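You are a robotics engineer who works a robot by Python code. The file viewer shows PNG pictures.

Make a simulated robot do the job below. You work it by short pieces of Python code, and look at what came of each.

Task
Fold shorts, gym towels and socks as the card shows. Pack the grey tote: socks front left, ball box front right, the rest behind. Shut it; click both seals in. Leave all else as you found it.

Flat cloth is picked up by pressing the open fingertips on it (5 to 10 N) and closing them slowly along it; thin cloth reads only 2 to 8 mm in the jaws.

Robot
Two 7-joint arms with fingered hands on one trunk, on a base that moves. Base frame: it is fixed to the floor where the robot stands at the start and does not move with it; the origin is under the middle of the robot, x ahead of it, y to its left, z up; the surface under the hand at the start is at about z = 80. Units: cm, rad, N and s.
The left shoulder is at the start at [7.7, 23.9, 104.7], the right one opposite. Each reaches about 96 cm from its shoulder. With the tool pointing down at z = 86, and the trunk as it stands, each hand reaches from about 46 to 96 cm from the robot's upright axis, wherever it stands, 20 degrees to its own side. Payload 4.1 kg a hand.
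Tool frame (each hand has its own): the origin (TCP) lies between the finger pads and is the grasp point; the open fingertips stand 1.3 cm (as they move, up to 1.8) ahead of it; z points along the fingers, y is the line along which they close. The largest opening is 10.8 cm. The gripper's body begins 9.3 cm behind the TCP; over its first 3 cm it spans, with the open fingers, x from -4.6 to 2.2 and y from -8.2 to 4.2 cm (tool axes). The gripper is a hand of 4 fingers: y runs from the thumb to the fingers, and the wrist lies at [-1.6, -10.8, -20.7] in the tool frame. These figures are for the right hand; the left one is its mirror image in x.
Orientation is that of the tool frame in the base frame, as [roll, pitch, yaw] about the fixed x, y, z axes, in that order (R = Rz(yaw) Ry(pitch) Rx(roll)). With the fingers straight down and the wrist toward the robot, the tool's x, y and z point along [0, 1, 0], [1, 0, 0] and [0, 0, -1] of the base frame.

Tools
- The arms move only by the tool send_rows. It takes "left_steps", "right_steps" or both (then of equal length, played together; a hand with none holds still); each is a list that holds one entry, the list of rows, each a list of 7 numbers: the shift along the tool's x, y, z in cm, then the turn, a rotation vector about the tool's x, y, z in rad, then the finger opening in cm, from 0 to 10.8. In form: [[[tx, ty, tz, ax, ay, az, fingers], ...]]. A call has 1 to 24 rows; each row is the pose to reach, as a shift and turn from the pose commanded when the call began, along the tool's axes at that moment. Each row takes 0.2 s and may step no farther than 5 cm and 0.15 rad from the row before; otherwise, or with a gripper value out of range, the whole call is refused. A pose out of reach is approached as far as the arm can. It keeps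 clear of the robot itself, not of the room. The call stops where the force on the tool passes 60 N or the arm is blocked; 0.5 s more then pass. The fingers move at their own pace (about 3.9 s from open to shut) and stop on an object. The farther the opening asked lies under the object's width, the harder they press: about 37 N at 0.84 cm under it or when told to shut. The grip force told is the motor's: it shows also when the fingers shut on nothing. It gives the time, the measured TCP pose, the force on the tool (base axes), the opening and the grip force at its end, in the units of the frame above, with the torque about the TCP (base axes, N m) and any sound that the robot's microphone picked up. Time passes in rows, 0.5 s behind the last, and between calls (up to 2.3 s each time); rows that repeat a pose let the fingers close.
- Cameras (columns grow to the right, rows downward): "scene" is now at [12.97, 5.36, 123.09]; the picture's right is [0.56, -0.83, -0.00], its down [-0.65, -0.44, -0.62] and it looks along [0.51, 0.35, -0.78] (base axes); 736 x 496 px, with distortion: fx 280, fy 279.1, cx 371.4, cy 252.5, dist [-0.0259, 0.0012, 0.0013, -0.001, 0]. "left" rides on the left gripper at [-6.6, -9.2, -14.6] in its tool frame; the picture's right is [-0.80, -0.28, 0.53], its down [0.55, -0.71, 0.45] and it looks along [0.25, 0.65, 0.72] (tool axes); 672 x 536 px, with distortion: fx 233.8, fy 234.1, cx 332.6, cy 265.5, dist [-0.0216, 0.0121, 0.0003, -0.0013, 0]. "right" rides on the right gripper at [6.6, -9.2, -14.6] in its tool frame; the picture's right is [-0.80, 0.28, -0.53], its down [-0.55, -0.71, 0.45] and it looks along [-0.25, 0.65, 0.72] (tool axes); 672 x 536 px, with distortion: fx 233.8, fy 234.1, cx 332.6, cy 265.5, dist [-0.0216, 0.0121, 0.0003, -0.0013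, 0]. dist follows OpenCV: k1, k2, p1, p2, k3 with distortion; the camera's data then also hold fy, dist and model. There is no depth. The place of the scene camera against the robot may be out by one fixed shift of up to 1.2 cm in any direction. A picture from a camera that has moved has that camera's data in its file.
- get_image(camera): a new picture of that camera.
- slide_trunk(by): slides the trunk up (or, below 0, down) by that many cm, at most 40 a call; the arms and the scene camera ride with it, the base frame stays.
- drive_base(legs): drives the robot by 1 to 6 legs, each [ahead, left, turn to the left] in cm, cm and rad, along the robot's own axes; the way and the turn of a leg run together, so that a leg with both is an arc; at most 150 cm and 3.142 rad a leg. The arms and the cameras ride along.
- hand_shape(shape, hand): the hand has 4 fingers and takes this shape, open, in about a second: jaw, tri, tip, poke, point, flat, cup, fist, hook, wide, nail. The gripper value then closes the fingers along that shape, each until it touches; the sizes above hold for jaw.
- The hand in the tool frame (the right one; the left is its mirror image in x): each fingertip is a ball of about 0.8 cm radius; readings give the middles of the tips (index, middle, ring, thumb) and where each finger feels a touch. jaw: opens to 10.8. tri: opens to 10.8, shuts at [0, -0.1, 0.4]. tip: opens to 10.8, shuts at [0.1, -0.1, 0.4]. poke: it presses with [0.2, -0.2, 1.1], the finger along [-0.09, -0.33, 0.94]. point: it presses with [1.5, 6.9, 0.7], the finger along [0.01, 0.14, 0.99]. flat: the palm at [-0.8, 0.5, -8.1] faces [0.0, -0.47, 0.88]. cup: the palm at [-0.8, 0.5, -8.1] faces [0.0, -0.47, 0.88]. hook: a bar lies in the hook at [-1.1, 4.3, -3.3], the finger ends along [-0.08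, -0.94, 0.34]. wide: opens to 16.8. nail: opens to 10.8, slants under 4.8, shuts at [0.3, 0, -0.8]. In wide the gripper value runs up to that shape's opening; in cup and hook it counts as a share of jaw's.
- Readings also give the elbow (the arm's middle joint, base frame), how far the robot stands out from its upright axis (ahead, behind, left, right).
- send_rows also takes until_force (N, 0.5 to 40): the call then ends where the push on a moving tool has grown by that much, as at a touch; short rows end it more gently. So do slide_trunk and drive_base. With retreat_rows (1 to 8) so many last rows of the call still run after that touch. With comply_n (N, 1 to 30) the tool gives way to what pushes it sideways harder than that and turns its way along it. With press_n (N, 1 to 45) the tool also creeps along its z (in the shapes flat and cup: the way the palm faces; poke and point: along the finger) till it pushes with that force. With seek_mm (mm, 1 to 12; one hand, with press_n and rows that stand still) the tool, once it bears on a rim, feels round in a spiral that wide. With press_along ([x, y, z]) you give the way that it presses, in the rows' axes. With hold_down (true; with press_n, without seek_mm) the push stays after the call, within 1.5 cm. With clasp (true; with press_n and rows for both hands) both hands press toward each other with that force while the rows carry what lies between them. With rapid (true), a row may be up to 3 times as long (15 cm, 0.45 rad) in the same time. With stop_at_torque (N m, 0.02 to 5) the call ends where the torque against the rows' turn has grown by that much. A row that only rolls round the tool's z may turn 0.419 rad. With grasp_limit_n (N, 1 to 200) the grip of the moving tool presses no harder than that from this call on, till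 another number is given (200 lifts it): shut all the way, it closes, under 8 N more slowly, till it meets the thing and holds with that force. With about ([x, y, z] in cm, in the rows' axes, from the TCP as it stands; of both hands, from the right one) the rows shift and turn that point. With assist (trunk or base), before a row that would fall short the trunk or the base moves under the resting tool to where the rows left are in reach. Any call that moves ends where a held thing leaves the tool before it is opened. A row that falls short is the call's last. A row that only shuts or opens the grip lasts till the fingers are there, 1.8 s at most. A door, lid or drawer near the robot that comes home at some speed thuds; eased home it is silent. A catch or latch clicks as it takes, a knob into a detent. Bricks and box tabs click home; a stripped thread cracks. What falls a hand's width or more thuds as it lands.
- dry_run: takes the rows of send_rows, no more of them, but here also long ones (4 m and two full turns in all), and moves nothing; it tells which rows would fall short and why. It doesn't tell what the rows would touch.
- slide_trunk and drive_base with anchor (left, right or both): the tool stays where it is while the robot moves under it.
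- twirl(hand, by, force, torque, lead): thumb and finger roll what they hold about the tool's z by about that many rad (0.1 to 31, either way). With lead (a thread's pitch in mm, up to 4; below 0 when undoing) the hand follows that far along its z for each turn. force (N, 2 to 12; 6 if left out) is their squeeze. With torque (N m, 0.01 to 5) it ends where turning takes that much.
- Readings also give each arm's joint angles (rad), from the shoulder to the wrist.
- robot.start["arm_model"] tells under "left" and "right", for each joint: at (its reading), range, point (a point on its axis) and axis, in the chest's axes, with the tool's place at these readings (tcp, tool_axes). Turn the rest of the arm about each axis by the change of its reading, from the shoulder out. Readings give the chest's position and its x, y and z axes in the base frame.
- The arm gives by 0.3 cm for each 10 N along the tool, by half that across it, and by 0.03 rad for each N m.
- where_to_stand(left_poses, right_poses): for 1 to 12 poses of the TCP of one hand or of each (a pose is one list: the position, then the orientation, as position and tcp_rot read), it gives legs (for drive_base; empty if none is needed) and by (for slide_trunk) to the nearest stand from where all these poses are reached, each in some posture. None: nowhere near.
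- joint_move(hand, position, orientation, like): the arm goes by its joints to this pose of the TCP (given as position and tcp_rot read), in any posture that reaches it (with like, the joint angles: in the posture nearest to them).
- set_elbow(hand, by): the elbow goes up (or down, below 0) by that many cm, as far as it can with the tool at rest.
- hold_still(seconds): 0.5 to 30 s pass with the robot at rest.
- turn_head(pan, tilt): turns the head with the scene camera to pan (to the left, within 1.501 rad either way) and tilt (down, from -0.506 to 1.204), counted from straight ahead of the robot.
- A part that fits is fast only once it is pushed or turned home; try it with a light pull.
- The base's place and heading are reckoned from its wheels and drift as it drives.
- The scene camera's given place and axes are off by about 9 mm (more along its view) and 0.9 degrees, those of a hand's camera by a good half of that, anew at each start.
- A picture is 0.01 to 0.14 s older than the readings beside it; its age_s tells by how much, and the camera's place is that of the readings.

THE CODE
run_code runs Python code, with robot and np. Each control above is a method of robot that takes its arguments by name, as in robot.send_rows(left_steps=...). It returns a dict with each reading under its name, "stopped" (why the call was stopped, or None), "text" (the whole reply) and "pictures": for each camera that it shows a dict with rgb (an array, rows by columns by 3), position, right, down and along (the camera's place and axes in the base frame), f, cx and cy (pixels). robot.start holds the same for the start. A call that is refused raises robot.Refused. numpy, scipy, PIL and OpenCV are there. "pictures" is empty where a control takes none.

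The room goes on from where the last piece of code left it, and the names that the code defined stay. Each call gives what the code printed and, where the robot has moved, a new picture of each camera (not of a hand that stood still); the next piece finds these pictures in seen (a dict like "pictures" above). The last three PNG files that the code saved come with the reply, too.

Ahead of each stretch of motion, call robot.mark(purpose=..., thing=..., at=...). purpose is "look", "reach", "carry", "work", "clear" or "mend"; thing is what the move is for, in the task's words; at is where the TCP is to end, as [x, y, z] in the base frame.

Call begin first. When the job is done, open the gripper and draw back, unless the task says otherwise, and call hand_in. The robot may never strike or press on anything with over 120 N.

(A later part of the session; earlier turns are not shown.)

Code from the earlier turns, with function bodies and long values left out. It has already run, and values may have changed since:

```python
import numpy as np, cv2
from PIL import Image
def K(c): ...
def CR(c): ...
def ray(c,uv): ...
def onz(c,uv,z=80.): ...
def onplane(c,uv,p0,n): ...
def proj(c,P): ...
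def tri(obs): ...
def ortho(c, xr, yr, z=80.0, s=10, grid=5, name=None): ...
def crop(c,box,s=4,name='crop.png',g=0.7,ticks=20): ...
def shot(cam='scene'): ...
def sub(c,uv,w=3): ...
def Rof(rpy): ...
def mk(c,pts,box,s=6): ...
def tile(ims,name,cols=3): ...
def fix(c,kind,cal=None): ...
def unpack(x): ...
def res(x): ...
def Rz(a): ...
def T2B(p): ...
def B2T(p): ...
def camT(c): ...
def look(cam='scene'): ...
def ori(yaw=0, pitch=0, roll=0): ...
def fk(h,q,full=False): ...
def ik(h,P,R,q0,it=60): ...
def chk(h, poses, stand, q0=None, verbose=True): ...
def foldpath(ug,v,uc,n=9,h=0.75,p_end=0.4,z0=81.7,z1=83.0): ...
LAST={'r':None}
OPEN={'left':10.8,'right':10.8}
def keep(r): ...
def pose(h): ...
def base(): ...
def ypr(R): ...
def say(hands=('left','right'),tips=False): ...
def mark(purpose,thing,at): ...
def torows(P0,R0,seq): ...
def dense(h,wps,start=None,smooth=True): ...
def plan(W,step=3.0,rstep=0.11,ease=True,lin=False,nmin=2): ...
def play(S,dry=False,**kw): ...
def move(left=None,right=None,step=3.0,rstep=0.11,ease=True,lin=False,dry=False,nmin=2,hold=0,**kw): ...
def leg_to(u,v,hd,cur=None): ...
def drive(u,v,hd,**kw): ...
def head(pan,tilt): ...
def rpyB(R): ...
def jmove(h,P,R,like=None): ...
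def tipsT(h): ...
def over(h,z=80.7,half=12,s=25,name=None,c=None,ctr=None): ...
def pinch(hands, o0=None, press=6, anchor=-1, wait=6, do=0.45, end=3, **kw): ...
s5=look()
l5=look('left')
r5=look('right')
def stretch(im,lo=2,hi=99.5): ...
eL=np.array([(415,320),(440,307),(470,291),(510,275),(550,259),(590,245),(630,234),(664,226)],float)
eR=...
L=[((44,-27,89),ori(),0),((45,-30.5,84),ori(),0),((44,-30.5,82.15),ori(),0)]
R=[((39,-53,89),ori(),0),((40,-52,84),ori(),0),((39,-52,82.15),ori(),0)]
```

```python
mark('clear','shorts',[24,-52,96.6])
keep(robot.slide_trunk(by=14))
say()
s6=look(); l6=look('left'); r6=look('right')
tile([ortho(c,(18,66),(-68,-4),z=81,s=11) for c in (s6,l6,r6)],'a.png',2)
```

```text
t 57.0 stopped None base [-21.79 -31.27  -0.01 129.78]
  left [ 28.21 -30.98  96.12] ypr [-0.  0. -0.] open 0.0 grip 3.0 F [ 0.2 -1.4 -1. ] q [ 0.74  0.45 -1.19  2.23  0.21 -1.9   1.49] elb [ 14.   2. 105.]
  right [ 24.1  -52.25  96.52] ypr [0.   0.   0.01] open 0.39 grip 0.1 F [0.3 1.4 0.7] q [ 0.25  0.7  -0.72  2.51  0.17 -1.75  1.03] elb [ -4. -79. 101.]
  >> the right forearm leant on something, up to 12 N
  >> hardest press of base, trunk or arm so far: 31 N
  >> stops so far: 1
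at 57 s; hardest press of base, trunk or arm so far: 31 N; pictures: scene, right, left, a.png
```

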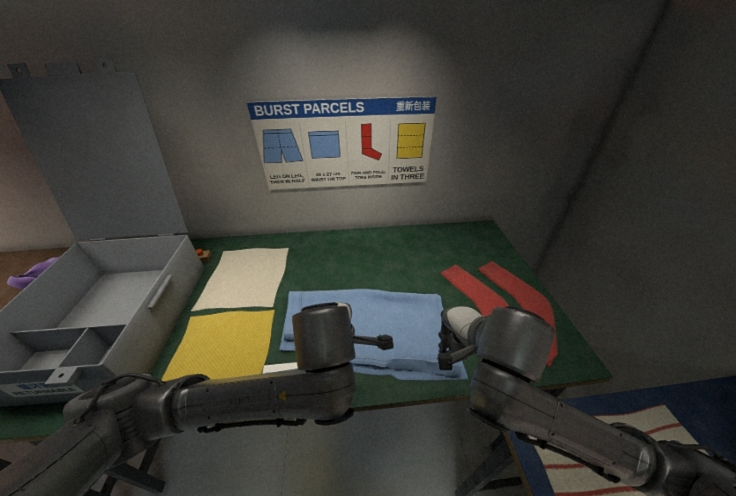

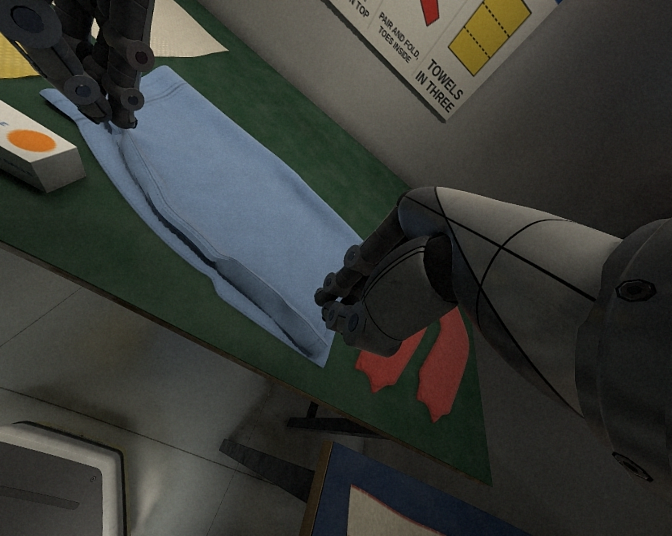

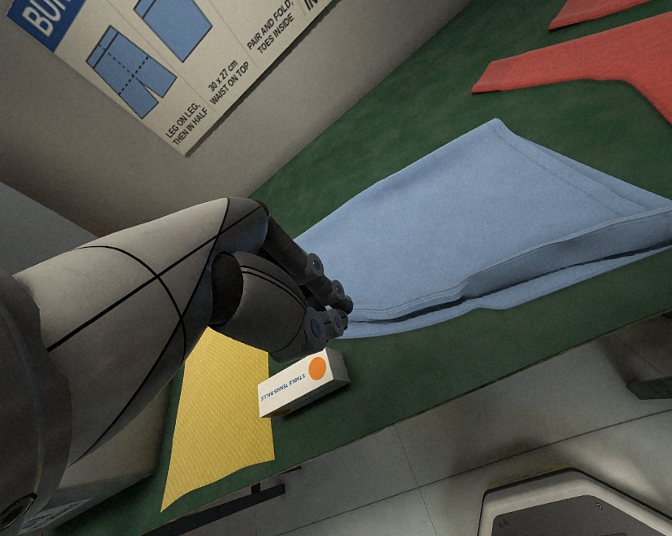

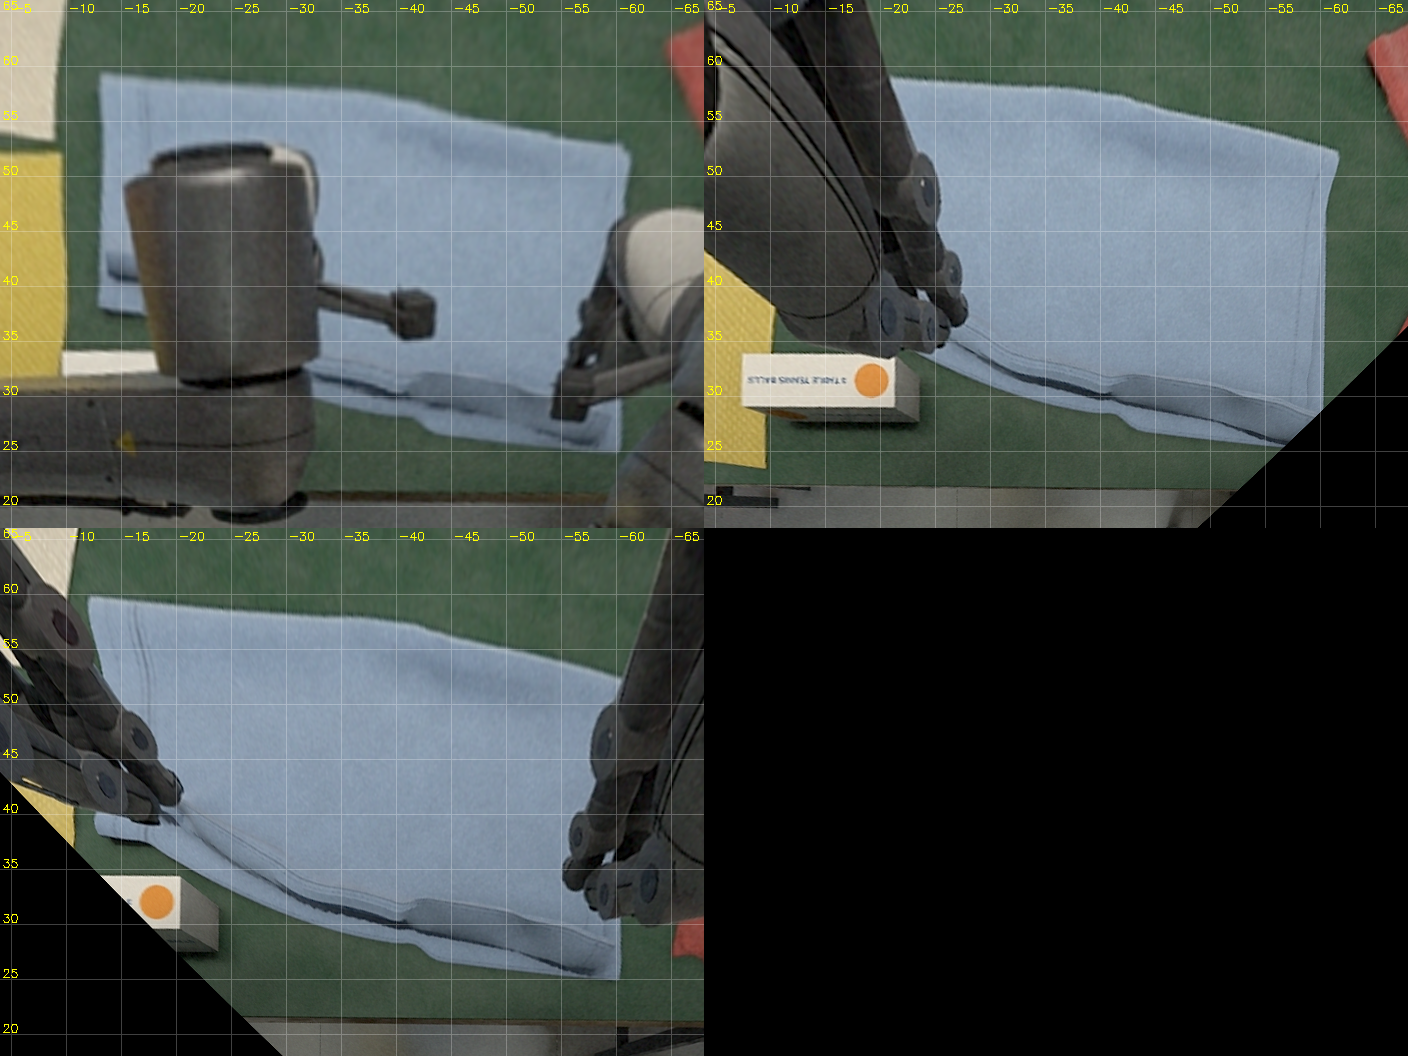

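```python
def arc2(u0,u1,v0,v1,yaw,n=7,h=0.88,z0=81.7,z1=83.5):
    out=[]; c=(v0+v1)/2; rr=(v0-v1)/2
    for t in np.linspace(0,1,n):
        th=np.pi*t
        out.append((np.array([u0+(u1-u0)*t,c+rr*np.cos(th),z0+(z1-z0)*t+h*abs(rr)*np.sin(th)]),ori(yaw)))
    return out
qL=LAST['r']['left_joint angles']; qR=LAST['r']['right_joint angles']
for stand in ((-4,-31,0,129),(-9,-31,0,129),(-6,-33,-0.15,129)):
    print(stand)
    chk('left',arc2(43.3,42,-17,-58,-np.pi/2,n=5)+[(np.array([42,-66,82.5]),ori(-np.pi/2))],stand,q0=qL)
    chk('right',arc2(54,52.5,-17,-58,np.pi/2,n=5)+[(np.array([52.5,-66,82.5]),ori(np.pi/2))],stand,q0=[1.0,0.7,-1.0,1.7,0.6,-1.3,1.14])
```

```text
(-4, -31, 0, 129)
left [ 43.3 -17.   81.7] err 0.0 0.00 q [ 1.19  0.99 -1.91  2.02  1.27 -0.28 -0.29] margin 0.49 j3 elbow [ 33.  17. 125.]
left [ 42.97 -23.    94.91] err 0.0 0.00 q [ 1.3   1.04 -1.68  2.25  1.3  -0.53 -0.08] margin 0.26 j3 elbow [ 34.  17. 130.]
left [ 42.65 -37.5  100.64] err 0.0 0.00 q [ 1.38  0.73 -1.52  2.18  1.21 -0.71  0.25] margin 0.34 j3 elbow [ 40.   7. 128.]
left [ 42.33 -52.    95.81] err 0.0 0.00 q [ 1.34  0.32 -1.51  1.84  1.1  -0.76  0.33] margin 0.67 j3 elbow [ 42.  -7. 122.]
left [ 42.  -58.   83.5] err 0.0 0.00 q [ 1.17  0.07 -1.59  1.47  1.02 -0.66  0.2 ] margin 0.48 j1 elbow [ 38. -15. 113.]
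left [ 42.  -66.   82.5] err 0.0 0.00 q [ 1.2  -0.17 -1.56  1.14  1.16 -0.65  0.05] margin 0.23 j1 elbow [ 35. -23. 113.]
right [ 54.  -17.   81.7] err 0.0 0.00 q [ 1.15  0.29 -1.49  1.36  1.44 -0.65 -0.36] margin 0.69 j1 elbow [ 40. -56. 115.]
right [ 53.62 -23.    94.91] err 0.0 0.00 q [ 1.26  0.56 -1.38  1.73  1.47 -0.78 -0.21] margin 0.79 j3 elbow [ 41. -64. 122.]
right [ 53.25 -37.5  100.64] err 0.0 0.00 q [ 1.22  0.92 -1.26  1.94  1.67 -0.87 -0.41] margin 0.57 j3 elbow [ 36. -77. 126.]
right [ 52.88 -52.    95.81] err 0.0 0.00 q [ 1.02  1.14 -1.17  1.9   1.84 -0.91 -0.79] margin 0.62 j3 elbow [ 29. -84. 125.]
right [ 52.5 -58.   83.5] err 0.0 0.00 q [ 0.81  1.06 -1.15  1.67  1.84 -0.88 -1.09] margin 0.84 j3 elbow [ 27. -84. 118.]
right [ 52.5 -66.   82.5] err 0.0 0.00 q [ 0.72  1.1  -1.02  1.53  1.93 -1.01 -1.31] margin 0.93 j4 elbow [ 24. -85. 118.]
(-9, -31, 0, 129)
left [ 43.3 -17.   81.7] err 0.0 0.00 q [ 1.27  0.92 -1.89  1.87  1.75 -0.3  -0.68] margin 0.65 j3 elbow [ 31.  14. 126.]
left [ 42.97 -23.    94.91] err 0.0 0.00 q [ 1.46  0.98 -1.8   2.09  1.6  -0.42 -0.3 ] margin 0.42 j3 elbow [ 31.  14. 133.]
left [ 42.65 -37.5  100.64] err 0.0 0.00 q [ 1.54  0.71 -1.66  2.02  1.43 -0.55  0.09] margin 0.49 j3 elbow [ 36.   4. 133.]
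left [ 42.33 -52.    95.81] err 0.0 0.00 q [ 1.47  0.32 -1.61  1.7   1.32 -0.61  0.19] margin 0.72 j1 elbow [ 38.  -9. 127.]
left [ 42.  -58.   83.5] err 0.0 0.00 q [ 1.28  0.05 -1.64  1.31  1.28 -0.56  0.02] margin 0.45 j1 elbow [ 34. -17. 117.]
left [ 42.  -66.   82.5] err 0.0 0.00 q [ 1.27 -0.23 -1.54  0.9   1.45 -0.62 -0.24] margin 0.17 j1 elbow [ 30. -26. 115.]
right [ 54.  -17.   81.7] err 0.0 0.00 q [ 1.18  0.2  -1.42  1.09  1.65 -0.72 -0.64] margin 0.60 j1 elbow [ 35. -52. 115.]
right [ 53.62 -23.    94.91] err 0.0 0.00 q [ 1.29  0.5  -1.35  1.52  1.62 -0.82 -0.42] margin 0.90 j1 elbow [ 37. -62. 122.]
right [ 53.25 -37.5  100.64] err 0.0 0.00 q [ 1.23  0.84 -1.22  1.74  1.76 -0.94 -0.55] margin 0.77 j3 elbow [ 32. -74. 126.]
right [ 52.88 -52.    95.81] err 0.0 0.00 q [ 1.04  1.03 -1.11  1.69  1.88 -1.01 -0.88] margin 0.82 j3 elbow [ 26. -81. 123.]
right [ 52.5 -58.   83.5] err 0.0 0.00 q [ 0.84  0.95 -1.07  1.46  1.86 -1.   -1.17] margin 1.00 j4 elbow [ 24. -81. 116.]
right [ 52.5 -66.   82.5] err 0.0 0.00 q [ 0.77  0.97 -0.95  1.3   1.91 -1.13 -1.37] margin 0.88 j5 elbow [ 23. -82. 116.]
(-6, -33, -0.15, 129)
left [ 43.3 -17.   81.7] err 0.0 0.00 q [ 1.19  1.17 -2.01  2.06  1.28 -0.15 -0.31] margin 0.45 j3 elbow [ 35.  14. 128.]
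left [ 42.97 -23.    94.91] err 0.0 0.00 q [ 1.27  1.27 -1.73  2.3   1.32 -0.45 -0.13] margin 0.21 j3 elbow [ 33.  16. 132.]
left [ 42.65 -37.5  100.64] err 0.0 0.00 q [ 1.33  0.97 -1.55  2.26  1.18 -0.66  0.27] margin 0.25 j3 elbow [ 40.   6. 130.]
left [ 42.33 -52.    95.81] err 0.0 0.00 q [ 1.29  0.55 -1.51  1.96  1.04 -0.75  0.39] margin 0.55 j3 elbow [ 44.  -7. 123.]
left [ 42.  -58.   83.5] err 0.0 0.00 q [ 1.12  0.3  -1.56  1.61  0.93 -0.66  0.29] margin 0.70 j1 elbow [ 40. -14. 113.]
left [ 42.  -66.   82.5] err 0.0 0.00 q [ 1.15  0.08 -1.53  1.33  1.03 -0.66  0.19] margin 0.48 j1 elbow [ 38. -23. 113.]
right [ 54.  -17.   81.7] err 0.0 0.00 q [ 1.23 -0.04 -1.44  0.94  1.68 -0.75 -0.7 ] margin 0.36 j1 elbow [ 34. -51. 115.]
right [ 53.62 -23.    94.91] err 0.0 0.00 q [ 1.36  0.28 -1.39  1.43  1.63 -0.82 -0.42] margin 0.68 j1 elbow [ 36. -62. 122.]
right [ 53.25 -37.5  100.64] err 0.0 0.00 q [ 1.31  0.63 -1.27  1.7   1.73 -0.94 -0.52] margin 0.82 j3 elbow [ 33. -75. 125.]
right [ 52.88 -52.    95.81] err 0.0 0.00 q [ 1.13  0.84 -1.18  1.69  1.82 -1.01 -0.82] margin 0.83 j3 elbow [ 27. -83. 122.]
right [ 52.5 -58.   83.5] err 0.0 0.00 q [ 0.94  0.78 -1.15  1.47  1.79 -1.   -1.11] margin 1.00 j5 elbow [ 25. -82. 115.]
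right [ 52.5 -66.   82.5] err 0.0 0.00 q [ 0.88  0.83 -1.05  1.33  1.85 -1.12 -1.31] margin 0.89 j5 elbow [ 23. -84. 115.]
at 57 s; hardest press of base, trunk or arm so far: 31 N; pictures: none, as the robot has not moved
```

```python
OPEN['left']=0.0; OPEN['right']=0.4
mark('reach','shorts',[43.3,-15.6,85.5])
drive(-5,-31,0)
head(-0.1,1.0)
L=[((43.5,-19,93),ori(-1.0),4),((43.3,-15.6,88.5),ori(-np.pi/2),4),((43.3,-15.6,85.5),ori(-np.pi/2),4)]
R=[((53,-37,95),ori(0.9),4),((54,-18,89),ori(np.pi/2),4),((54,-15.6,85.5),ori(np.pi/2),4)]
move(left=L,right=R,dry=True)
move(left=L,right=R,rstep=0.12)
say()
tile([over('left',z=81.2),over('right',z=81.8)],'a.png',2)
```

```text
every row is in reach
left fingertips at the last pose, as now bent (base frame): [[44.4, -8.7, 85.0], [46.3, -8.1, 85.1], [48.0, -7.9, 85.5], [45.0, -7.6, 85.4]]
right fingertips at the last pose, as now bent (base frame): [[55.1, -5.8, 84.9], [56.8, -5.6, 85.0], [58.6, -5.2, 85.4], [55.9, -6.8, 85.1]]
t 65.3 stopped None base [ -5.37 -31.2    0.   129.81]
  left [ 43.28 -15.52  85.48] ypr [-1.57  0.01  0.  ] open 3.69 grip 0.0 F [-0.5 -0.4  0.3] q [ 0.94  1.09 -1.47  2.09  1.4  -0.59 -0.48] elb [ 28.  21. 122.]
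  right [ 54.08 -15.52  85.45] ypr [ 1.57 -0.   -0.  ] open 3.93 grip 0.0 F [-1.1  0.5  1.1] q [ 0.94  0.17 -1.06  1.35  1.15 -1.02 -0.44] elb [ 35. -54. 108.]
  >> left joints allow a turn about the tool's z of: [1.222, -2.793]
  >> right joints allow a turn about the tool's z of: [1.396, -0.873]
  >> hardest press of base, trunk or arm so far: 31 N
  >> stops so far: 1
at 65 s; hardest press of base, trunk or arm so far: 31 N; pictures: scene, right, left, a.png
```

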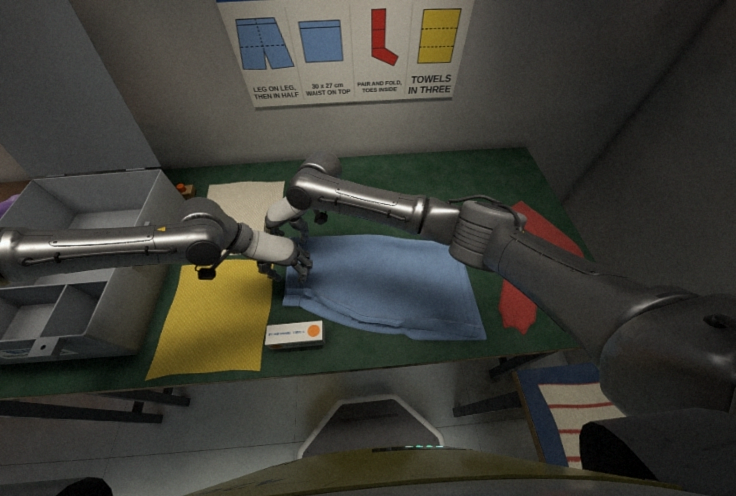

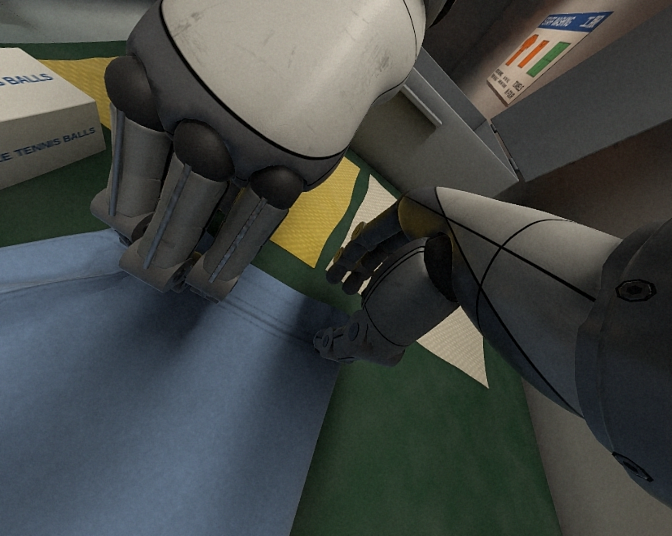

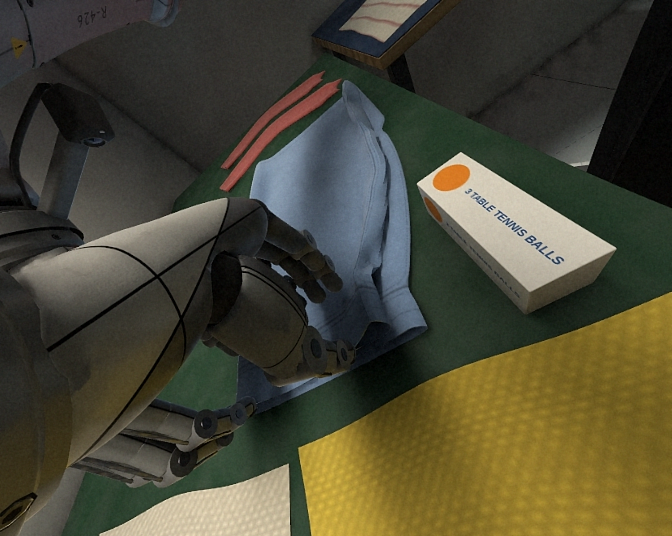

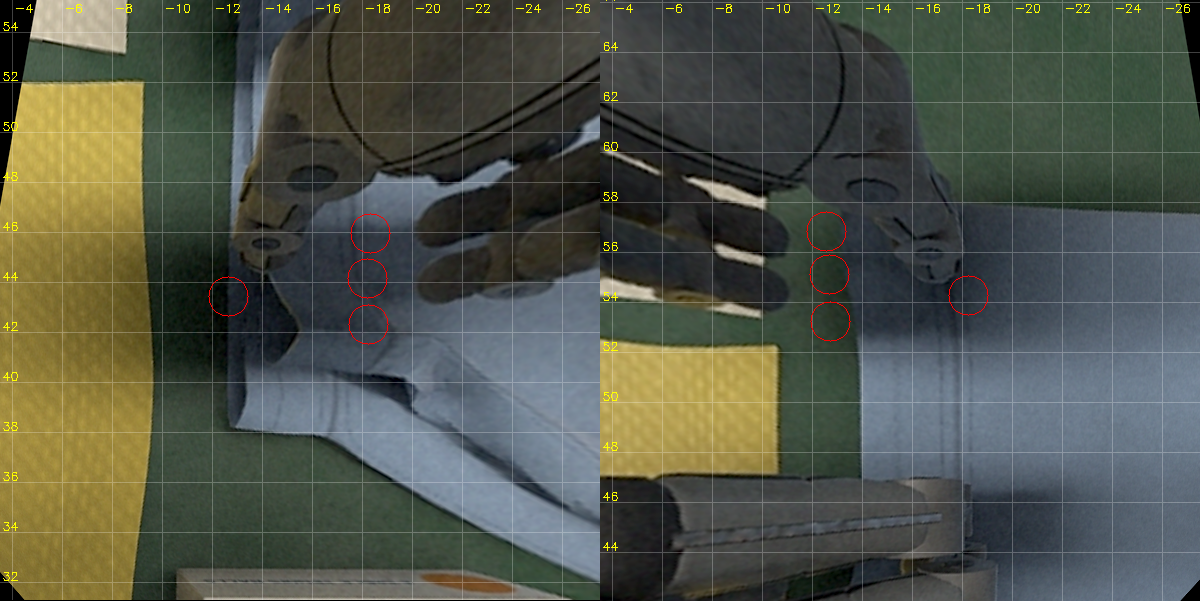

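```python
mark('reach','shorts',[43.3,-15.7,82.3])
move(left=[((43.3,-15.7,82.3),ori(-np.pi/2))],right=[((53.4,-15.7,82.3),ori(np.pi/2))],step=1.5)
mark('work','shorts',[43.3,-17.3,81.6])
pinch(('left','right'),anchor={'left':1,'right':-1},press=7,do=0.4)
say(tips=True)
mark('work','shorts',[43.3,-18.5,88])
move(left=[((43.3,-17.6,84.5),ori(-np.pi/2)),((43.2,-19,88.5),ori(-np.pi/2))],right=[((53.4,-17.6,84.5),ori(np.pi/2)),((53.3,-19,88.5),ori(np.pi/2))],step=1.5)
say(tips=True)
```

```text
t 70.7 stopped None base [ -5.37 -31.2    0.   129.81]
  left [ 43.37 -17.32  81.63] ypr [-1.57  0.    0.  ] open 0.81 grip 36.3 F [ 0.6 -0.3  7.4] q [ 0.89  0.99 -1.48  2.    1.32 -0.57 -0.47] elb [ 28.  19. 118.]
    tips [[-0.7, 1.3, 0.4], [1.0, 0.93, 0.31], [2.7, 0.78, 0.08], [-0.35, -0.05, -0.16]]
  right [ 53.3  -17.17  81.55] ypr [1.58 0.01 0.  ] open 0.81 grip 36.9 F [-1.7  2.5  8. ] q [ 0.89  0.18 -1.08  1.32  1.16 -0.97 -0.52] elb [ 34. -55. 107.]
    tips [[0.82, 1.42, 0.43], [-1.1, 1.19, 0.27], [-2.85, 0.83, 0.11], [0.28, 0.03, -0.23]]
  >> left_mean force: [0.48, -0.31, 7.37]
  >> right_mean force: [-1.87, 2.23, 8.06]
  >> left joints allow a turn about the tool's z of: [1.222, -2.793]
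  >> right joints allow a turn about the tool's z of: [1.396, -0.698]
  >> hardest press of base, trunk or arm so far: 31 N
  >> stops so far: 1
t 72.6 stopped None base [ -5.37 -31.2    0.   129.8 ]
  left [ 43.17 -18.94  88.21] ypr [-1.58 -0.01  0.  ] open 0.21 grip 37.1 F [ 0.5 -1.9 -0.4] q [ 0.96  1.04 -1.44  2.14  1.31 -0.66 -0.34] elb [ 29.  20. 122.]
    tips [[-1.02, 1.28, 0.53], [0.85, 0.88, 0.4], [2.73, 0.5, 0.15], [-0.31, 0.11, -0.14]]
  right [ 53.36 -19.16  88.11] ypr [1.57 0.   0.  ] open 0.44 grip 37.2 F [-0.9  0.9 -0.4] q [ 0.92  0.28 -1.03  1.51  1.17 -1.08 -0.4 ] elb [ 35. -58. 109.]
    tips [[0.91, 1.34, 0.5], [-1.08, 1.06, 0.35], [-2.83, 0.52, -0.01], [0.38, 0.11, -0.09]]
  >> left joints allow a turn about the tool's z of: [1.222, -2.094]
  >> right joints allow a turn about the tool's z of: [1.396, -1.222]
  >> hardest press of base, trunk or arm so far: 31 N
  >> stops so far: 1
at 73 s; hardest press of base, trunk or arm so far: 31 N; pictures: scene, right, left
```

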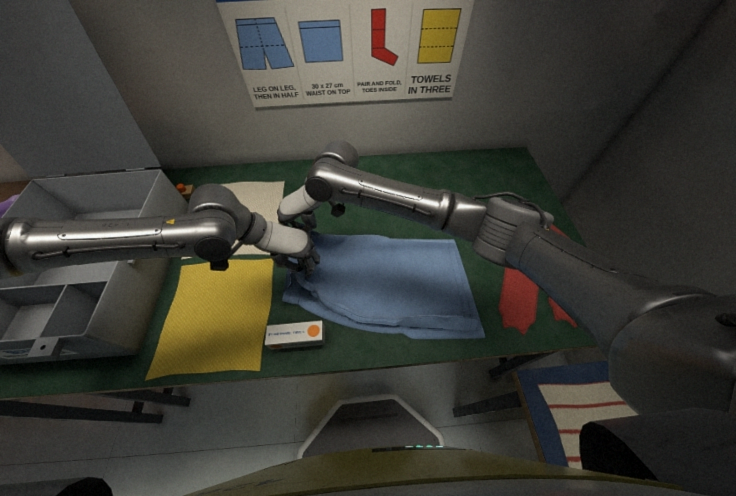

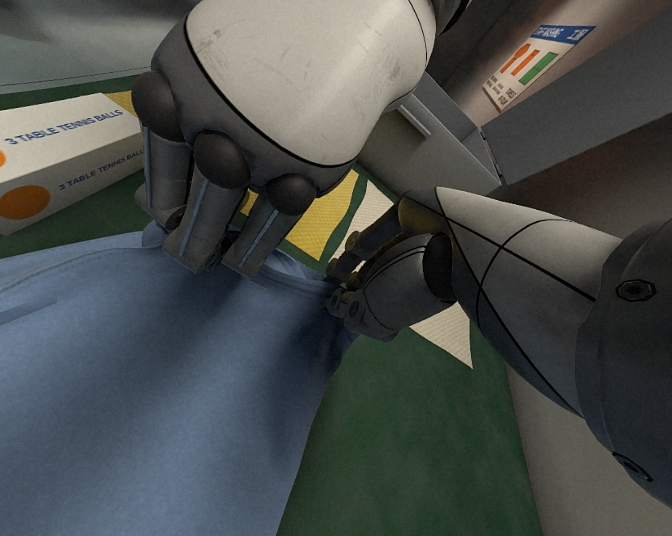

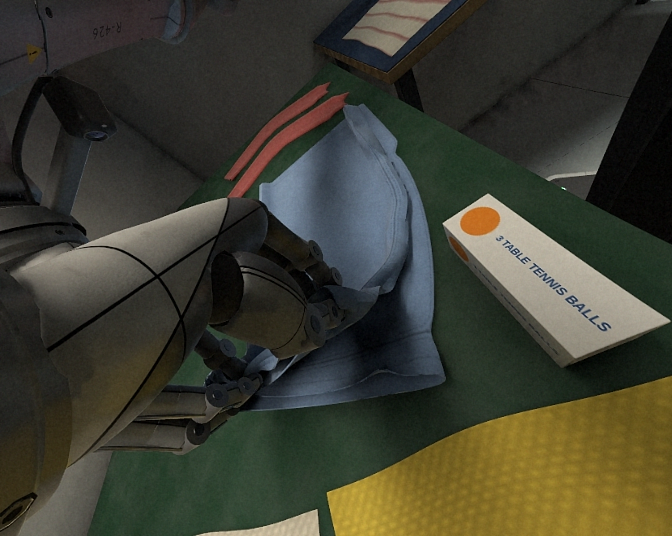

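```python
l7=look('left'); r7=look('right'); s7=look()
Image.fromarray(stretch(crop(l7,(180,220,480,440),s=5,name=None,g=0.8))).save('a.png')
Image.fromarray(stretch(crop(r7,(110,190,400,400),s=5,name=None,g=0.8))).save('b.png')
ortho(l7,(30,64),(-30,-4),z=80.5,s=25,grid=2,name='c.png')
```

```text
at 73 s; hardest press of base, trunk or arm so far: 31 N; pictures: a.png, b.png, c.png
```

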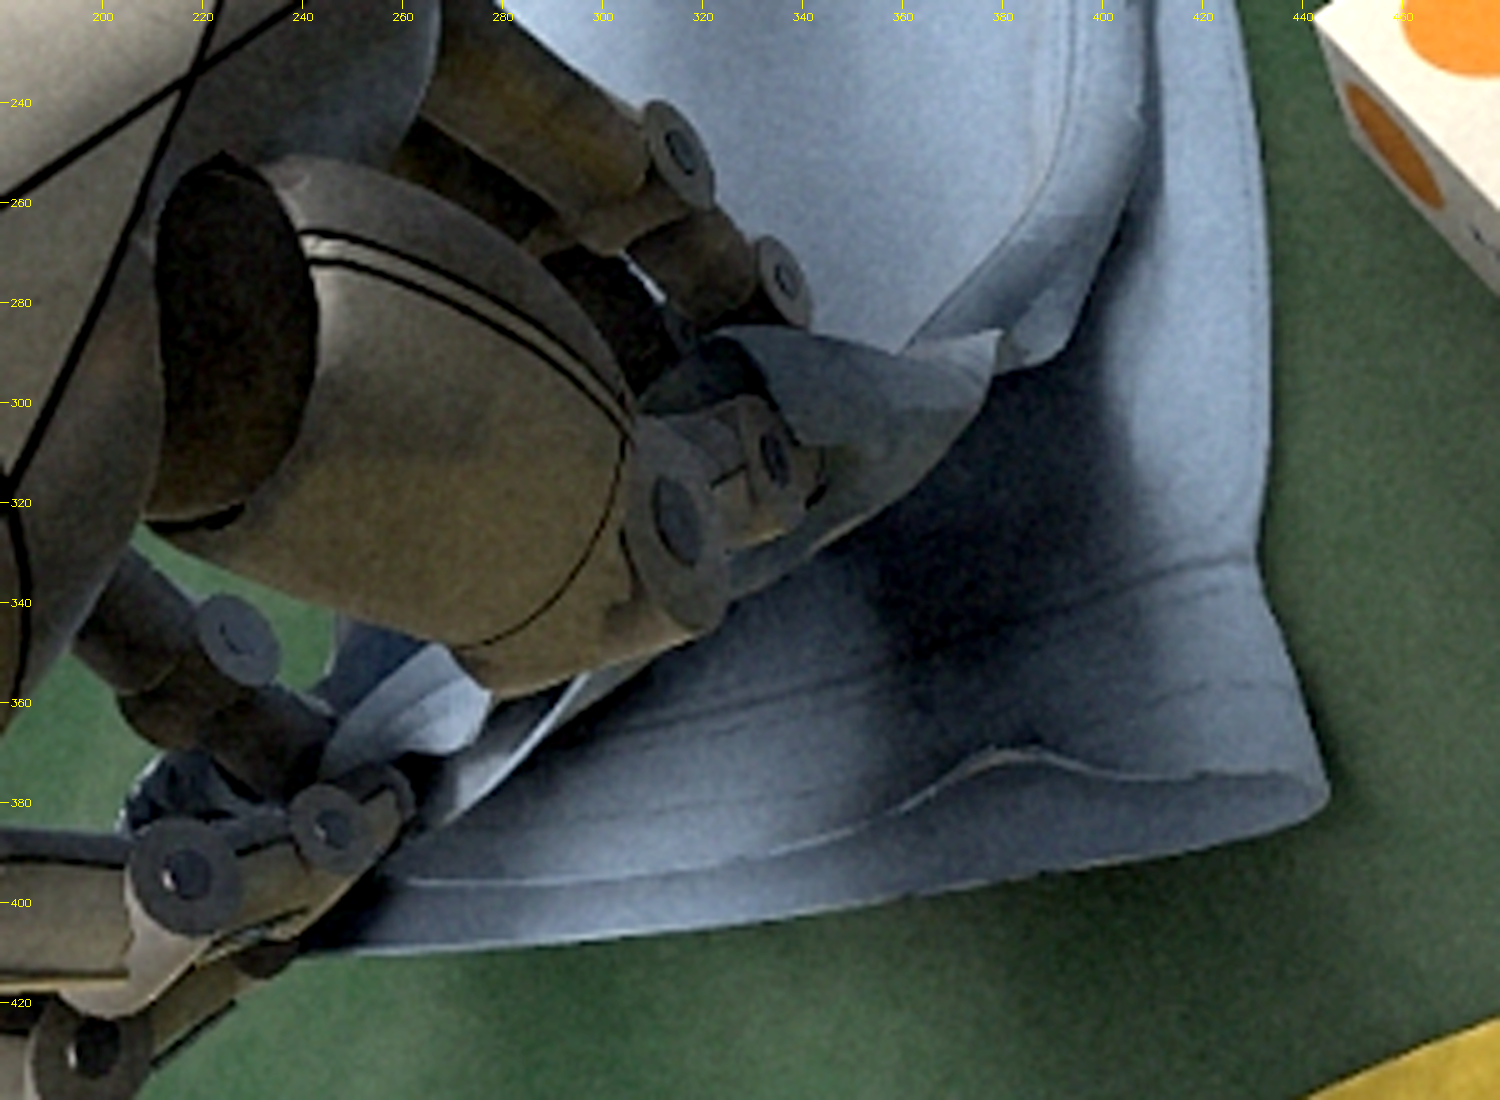

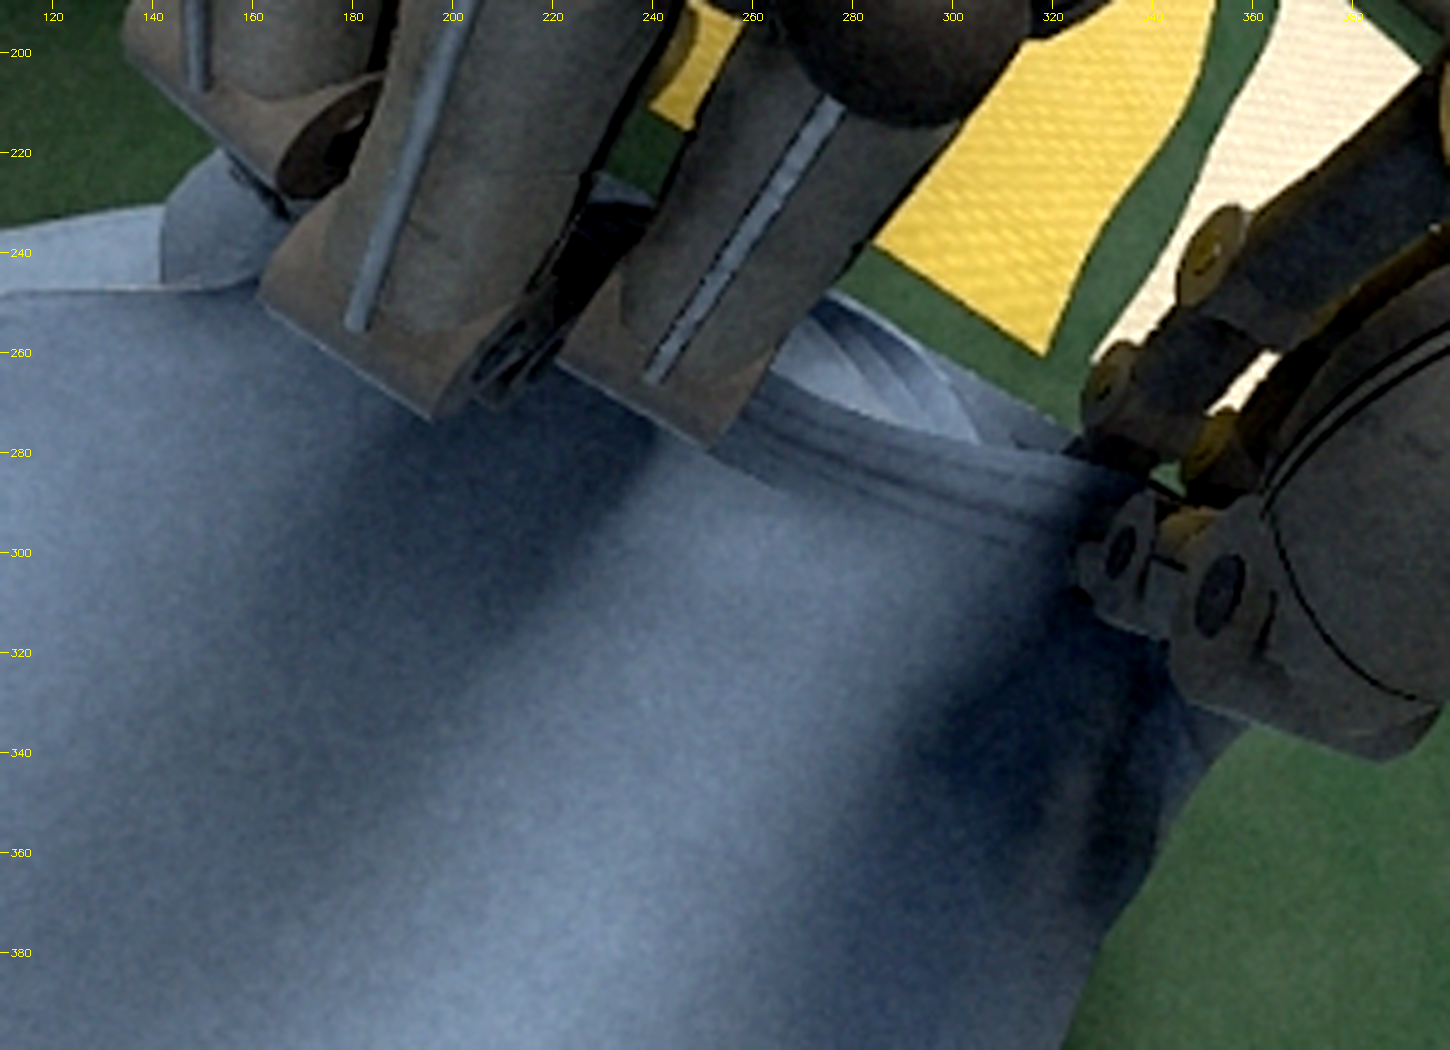

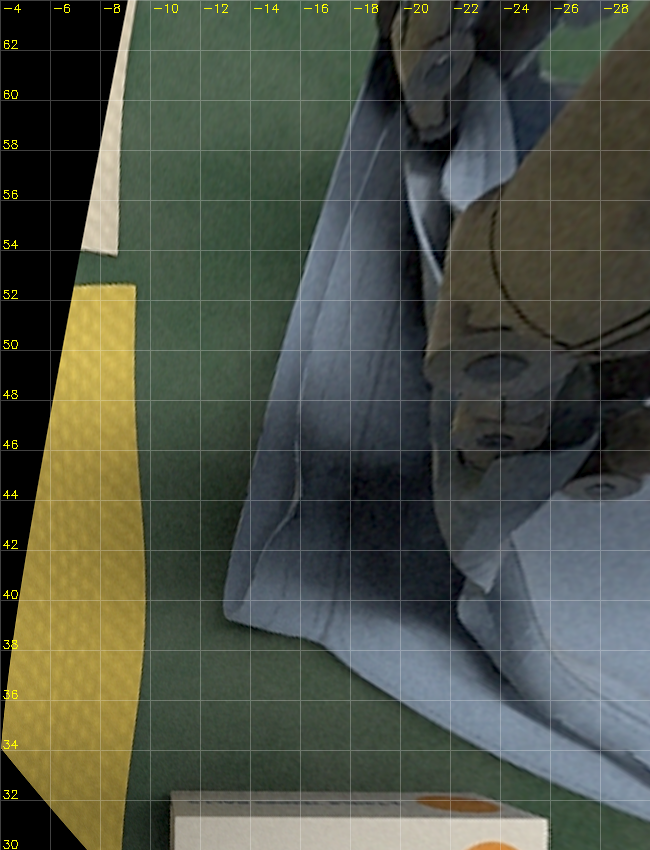

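```python
mark('mend','shorts',[45,-10.5,85.5])
YL=-np.pi/2; YR=np.pi/2
move(left=[((43.6,-17.6,86.3),ori(YL,0.2),3.5)],nmin=7,ease=False)
move(left=[((44,-14,87),ori(YL,0.45),4),((45,-10.5,85.5),ori(YL,0.7),4)],right=[((53.4,-19.5,89.3),ori(YR)),((53.4,-20,90.5),ori(YR))],step=1.5,rstep=0.08)
say(tips=True)
l7=look('left'); r7=look('right'); s7=look()
tile([stretch(crop(l7,(200,180,500,440),s=3,name=None,g=0.7)),stretch(crop(r7,(100,160,400,420),s=3,name=None,g=0.7))],'a.png',2)
```

```text
t 77.5 stopped None base [ -5.37 -31.2    0.   129.78]
  left [ 44.92 -10.51  85.48] ypr [-1.57  0.7  -0.  ] open 3.93 grip 0.1 F [-1.6 -3.2  0.6] q [ 0.44  0.99 -0.76  1.54  2.52 -1.04 -1.74] elb [ 18.  22. 111.]
    tips [[-0.94, 2.72, 0.35], [1.02, 2.69, 0.36], [2.69, 2.8, 0.13], [0.23, -2.78, 0.32]]
  right [ 53.35 -20.    90.56] ypr [ 1.56 -0.   -0.  ] open 0.42 grip 36.7 F [-1.1  0.6 -1.2] q [ 0.93  0.31 -1.01  1.58  1.17 -1.12 -0.36] elb [ 35. -59. 109.]
    tips [[0.91, 1.34, 0.5], [-1.08, 1.06, 0.35], [-2.83, 0.52, -0.01], [0.38, 0.11, -0.09]]
  >> left joints allow a turn about the tool's z of: [2.094, -1.92]
  >> right joints allow a turn about the tool's z of: [2.094, -1.396]
  >> hardest press of base, trunk or arm so far: 31 N
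  >> stops so far: 1
at 78 s; hardest press of base, trunk or arm so far: 31 N; pictures: scene, right, left, a.png
```

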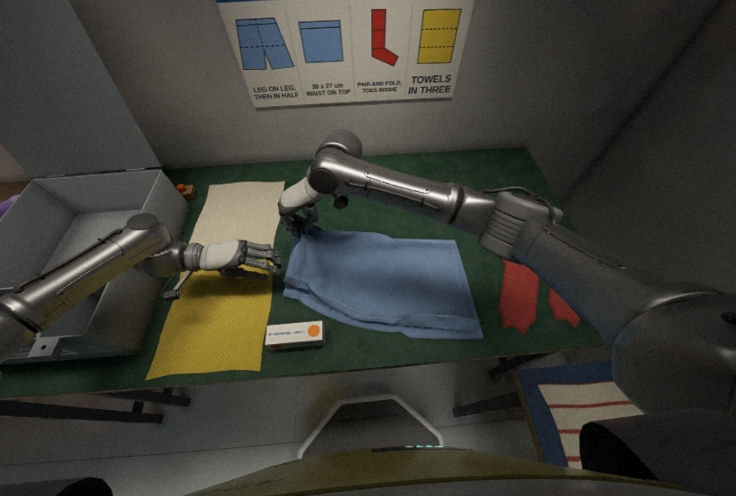

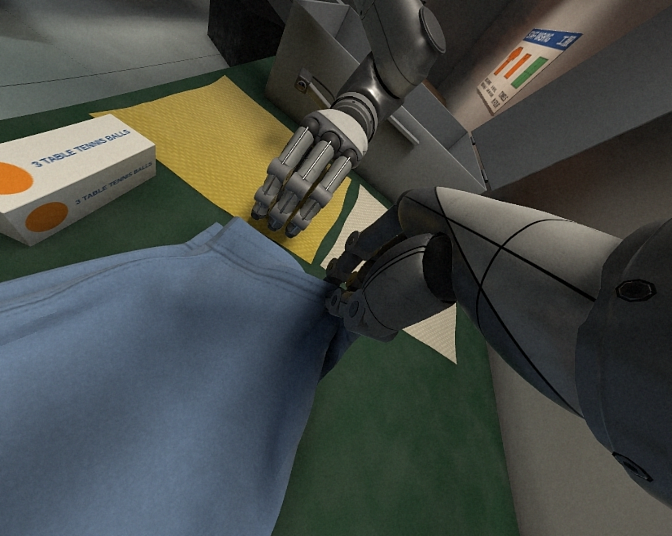

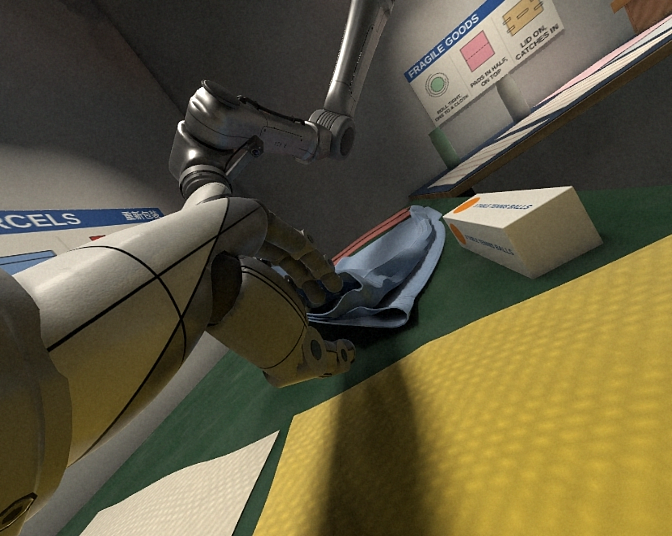

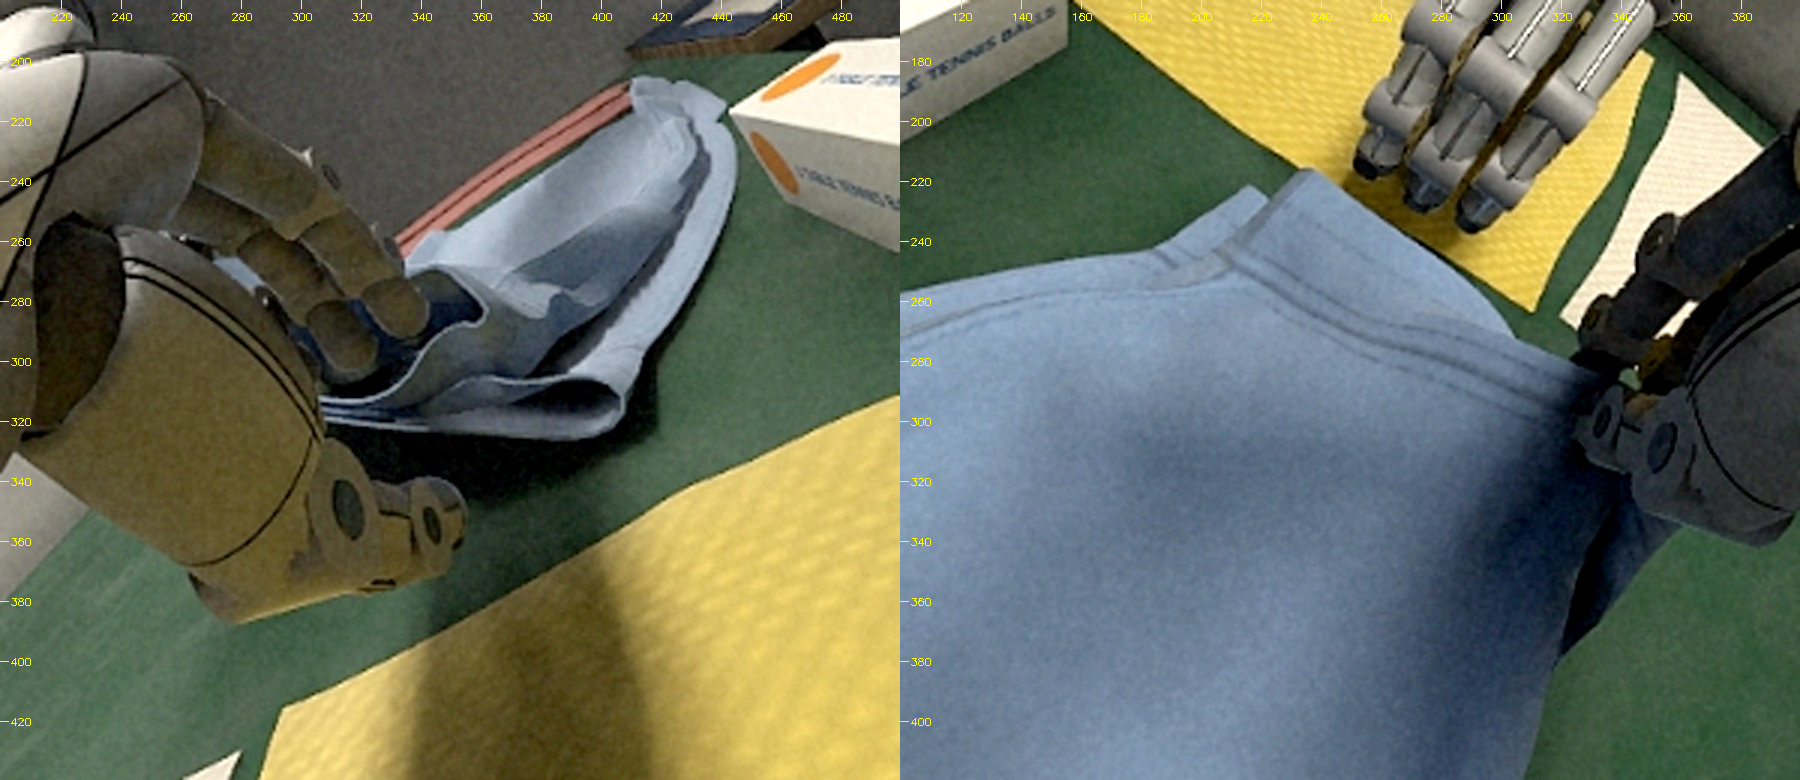

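```python
print('low corner',tri([(l7,(407,315)),(r7,(217,221))]))
print('up corner',tri([(l7,(359.5,283)),(r7,(235,215.5))]))
print('low seam',tri([(l7,(414,297)),(r7,(185,242))]))
for v in (-13.5,-14.5,-15.5): print(v,onplane(l7,[(395,325),(370,324),(345,323),(325,322),(308,319)],(0,v,0),(0,1,0)).round(1).tolist())
print('top edge',[onplane(l7,[(355,275),(340,268)],(0,v,0),(0,1,0)).round(1).tolist() for v in (-15.5,)])
print(l7['position'],tipsT('left'))
Image.fromarray(stretch(crop(s7,(250,200,350,320),s=8,name=None,g=0.8))).save('a.png')
```

```text
low corner (array([ 40.68, -12.57,  81.41]), [0.094229003628799, 0.09422900362880367])
up corner (array([ 42.59, -13.79,  85.49]), [0.08029942192305406, 0.08029942192306133])
low seam (array([ 39.65, -16.43,  80.65]), [0.02423542086692447, 0.024235420866934775])
-13.5 [[42.2, -13.5, 80.6], [44.0, -13.5, 81.9], [45.8, -13.5, 83.2], [47.3, -13.5, 84.2], [48.5, -13.5, 85.3]]
-14.5 [[42.4, -14.5, 80.1], [44.3, -14.5, 81.4], [46.2, -14.5, 82.8], [47.8, -14.5, 83.9], [49.0, -14.5, 85.0]]
-15.5 [[42.6, -15.5, 79.6], [44.6, -15.5, 81.0], [46.6, -15.5, 82.4], [48.2, -15.5, 83.5], [49.5, -15.5, 84.7]]
top edge [[[42.9, -15.5, 85.9], [43.7, -15.5, 87.2]]]
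[38.61  5.46 90.76] [[ 43.99 -12.82  86.97]
 [ 45.95 -12.8   86.94]
 [ 47.62 -12.73  87.19]
 [ 45.15  -8.6   83.44]]
at 78 s; hardest press of base, trunk or arm so far: 31 N; pictures: a.png
```

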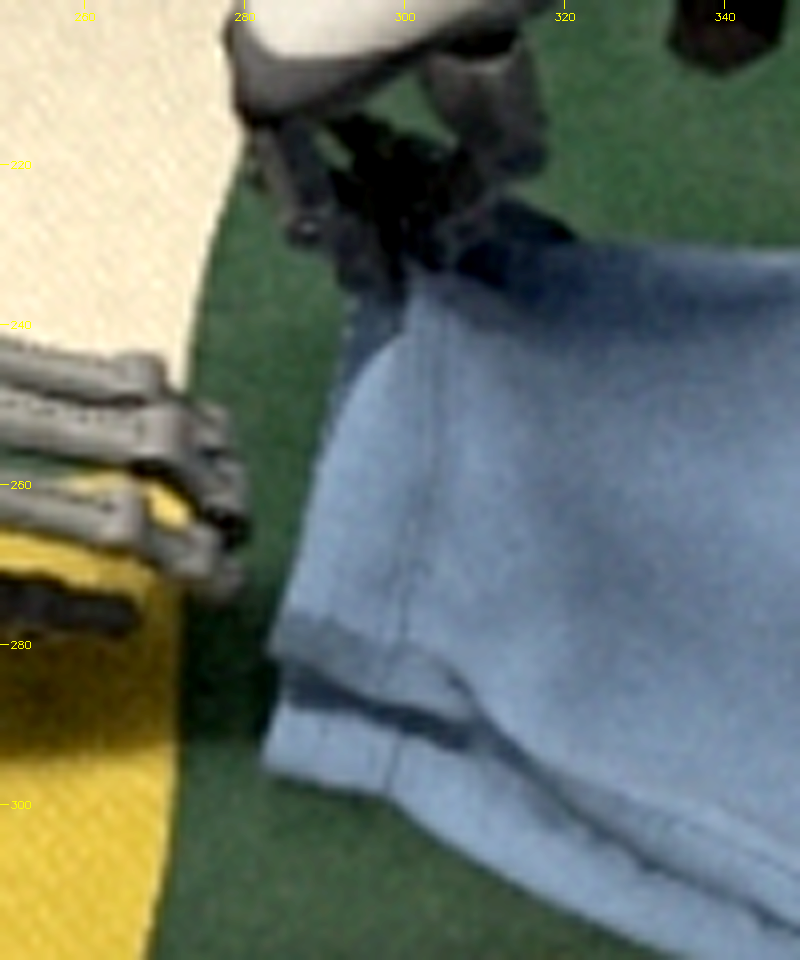

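```python
Rp=ori(YL,0.7)
mark('reach','shorts',[45.3,-16.4,83.1])
move(left=[((45.2,-11,88.8),Rp,5.5),((45.3,-13.3,88.6),Rp,6),((45.3,-13.6,83.9),Rp,6)],step=1.5)
say(('left',))
l7=look('left'); r7=look('right')
a=[stretch(crop(l7,(230,200,480,420),s=3,name=None,g=0.7)),stretch(crop(r7,(130,130,380,350),s=3,name=None,g=0.7))]
move(left=[((45.3,-15.7,82.8),Rp,2.5)],nmin=8,ease=False,hold=1)
say(('left',))
l7=look('left'); r7=look('right')
tile(a+[stretch(crop(l7,(230,200,480,420),s=3,name=None,g=0.7)),stretch(crop(r7,(130,130,380,350),s=3,name=None,g=0.7))],'a.png',2)
```

```text
t 80.0 stopped None base [ -5.37 -31.2    0.   129.86]
  left [ 45.36 -13.58  83.95] ypr [-1.57  0.7  -0.  ] open 5.9 grip 0.1 F [-1.1 -1.5  0.6] q [ 0.44  0.91 -0.75  1.52  2.44 -1.01 -1.71] elb [ 19.  20. 109.]
  >> left joints allow a turn about the tool's z of: [2.094, -1.745]
  >> hardest press of base, trunk or arm so far: 31 N
  >> stops so far: 1
t 82.3 stopped None base [ -5.37 -31.2    0.   129.86]
  left [ 45.34 -15.72  82.79] ypr [-1.57  0.7   0.  ] open 1.79 grip 7.4 F [-0.3 -2.7  2. ] q [ 0.44  0.87 -0.77  1.52  2.41 -0.98 -1.71] elb [ 19.  19. 108.]
  >> left joints allow a turn about the tool's z of: [2.094, -1.745]
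  >> hardest press of base, trunk or arm so far: 31 N
  >> stops so far: 1
at 83 s; hardest press of base, trunk or arm so far: 31 N; pictures: scene, left, a.png
```

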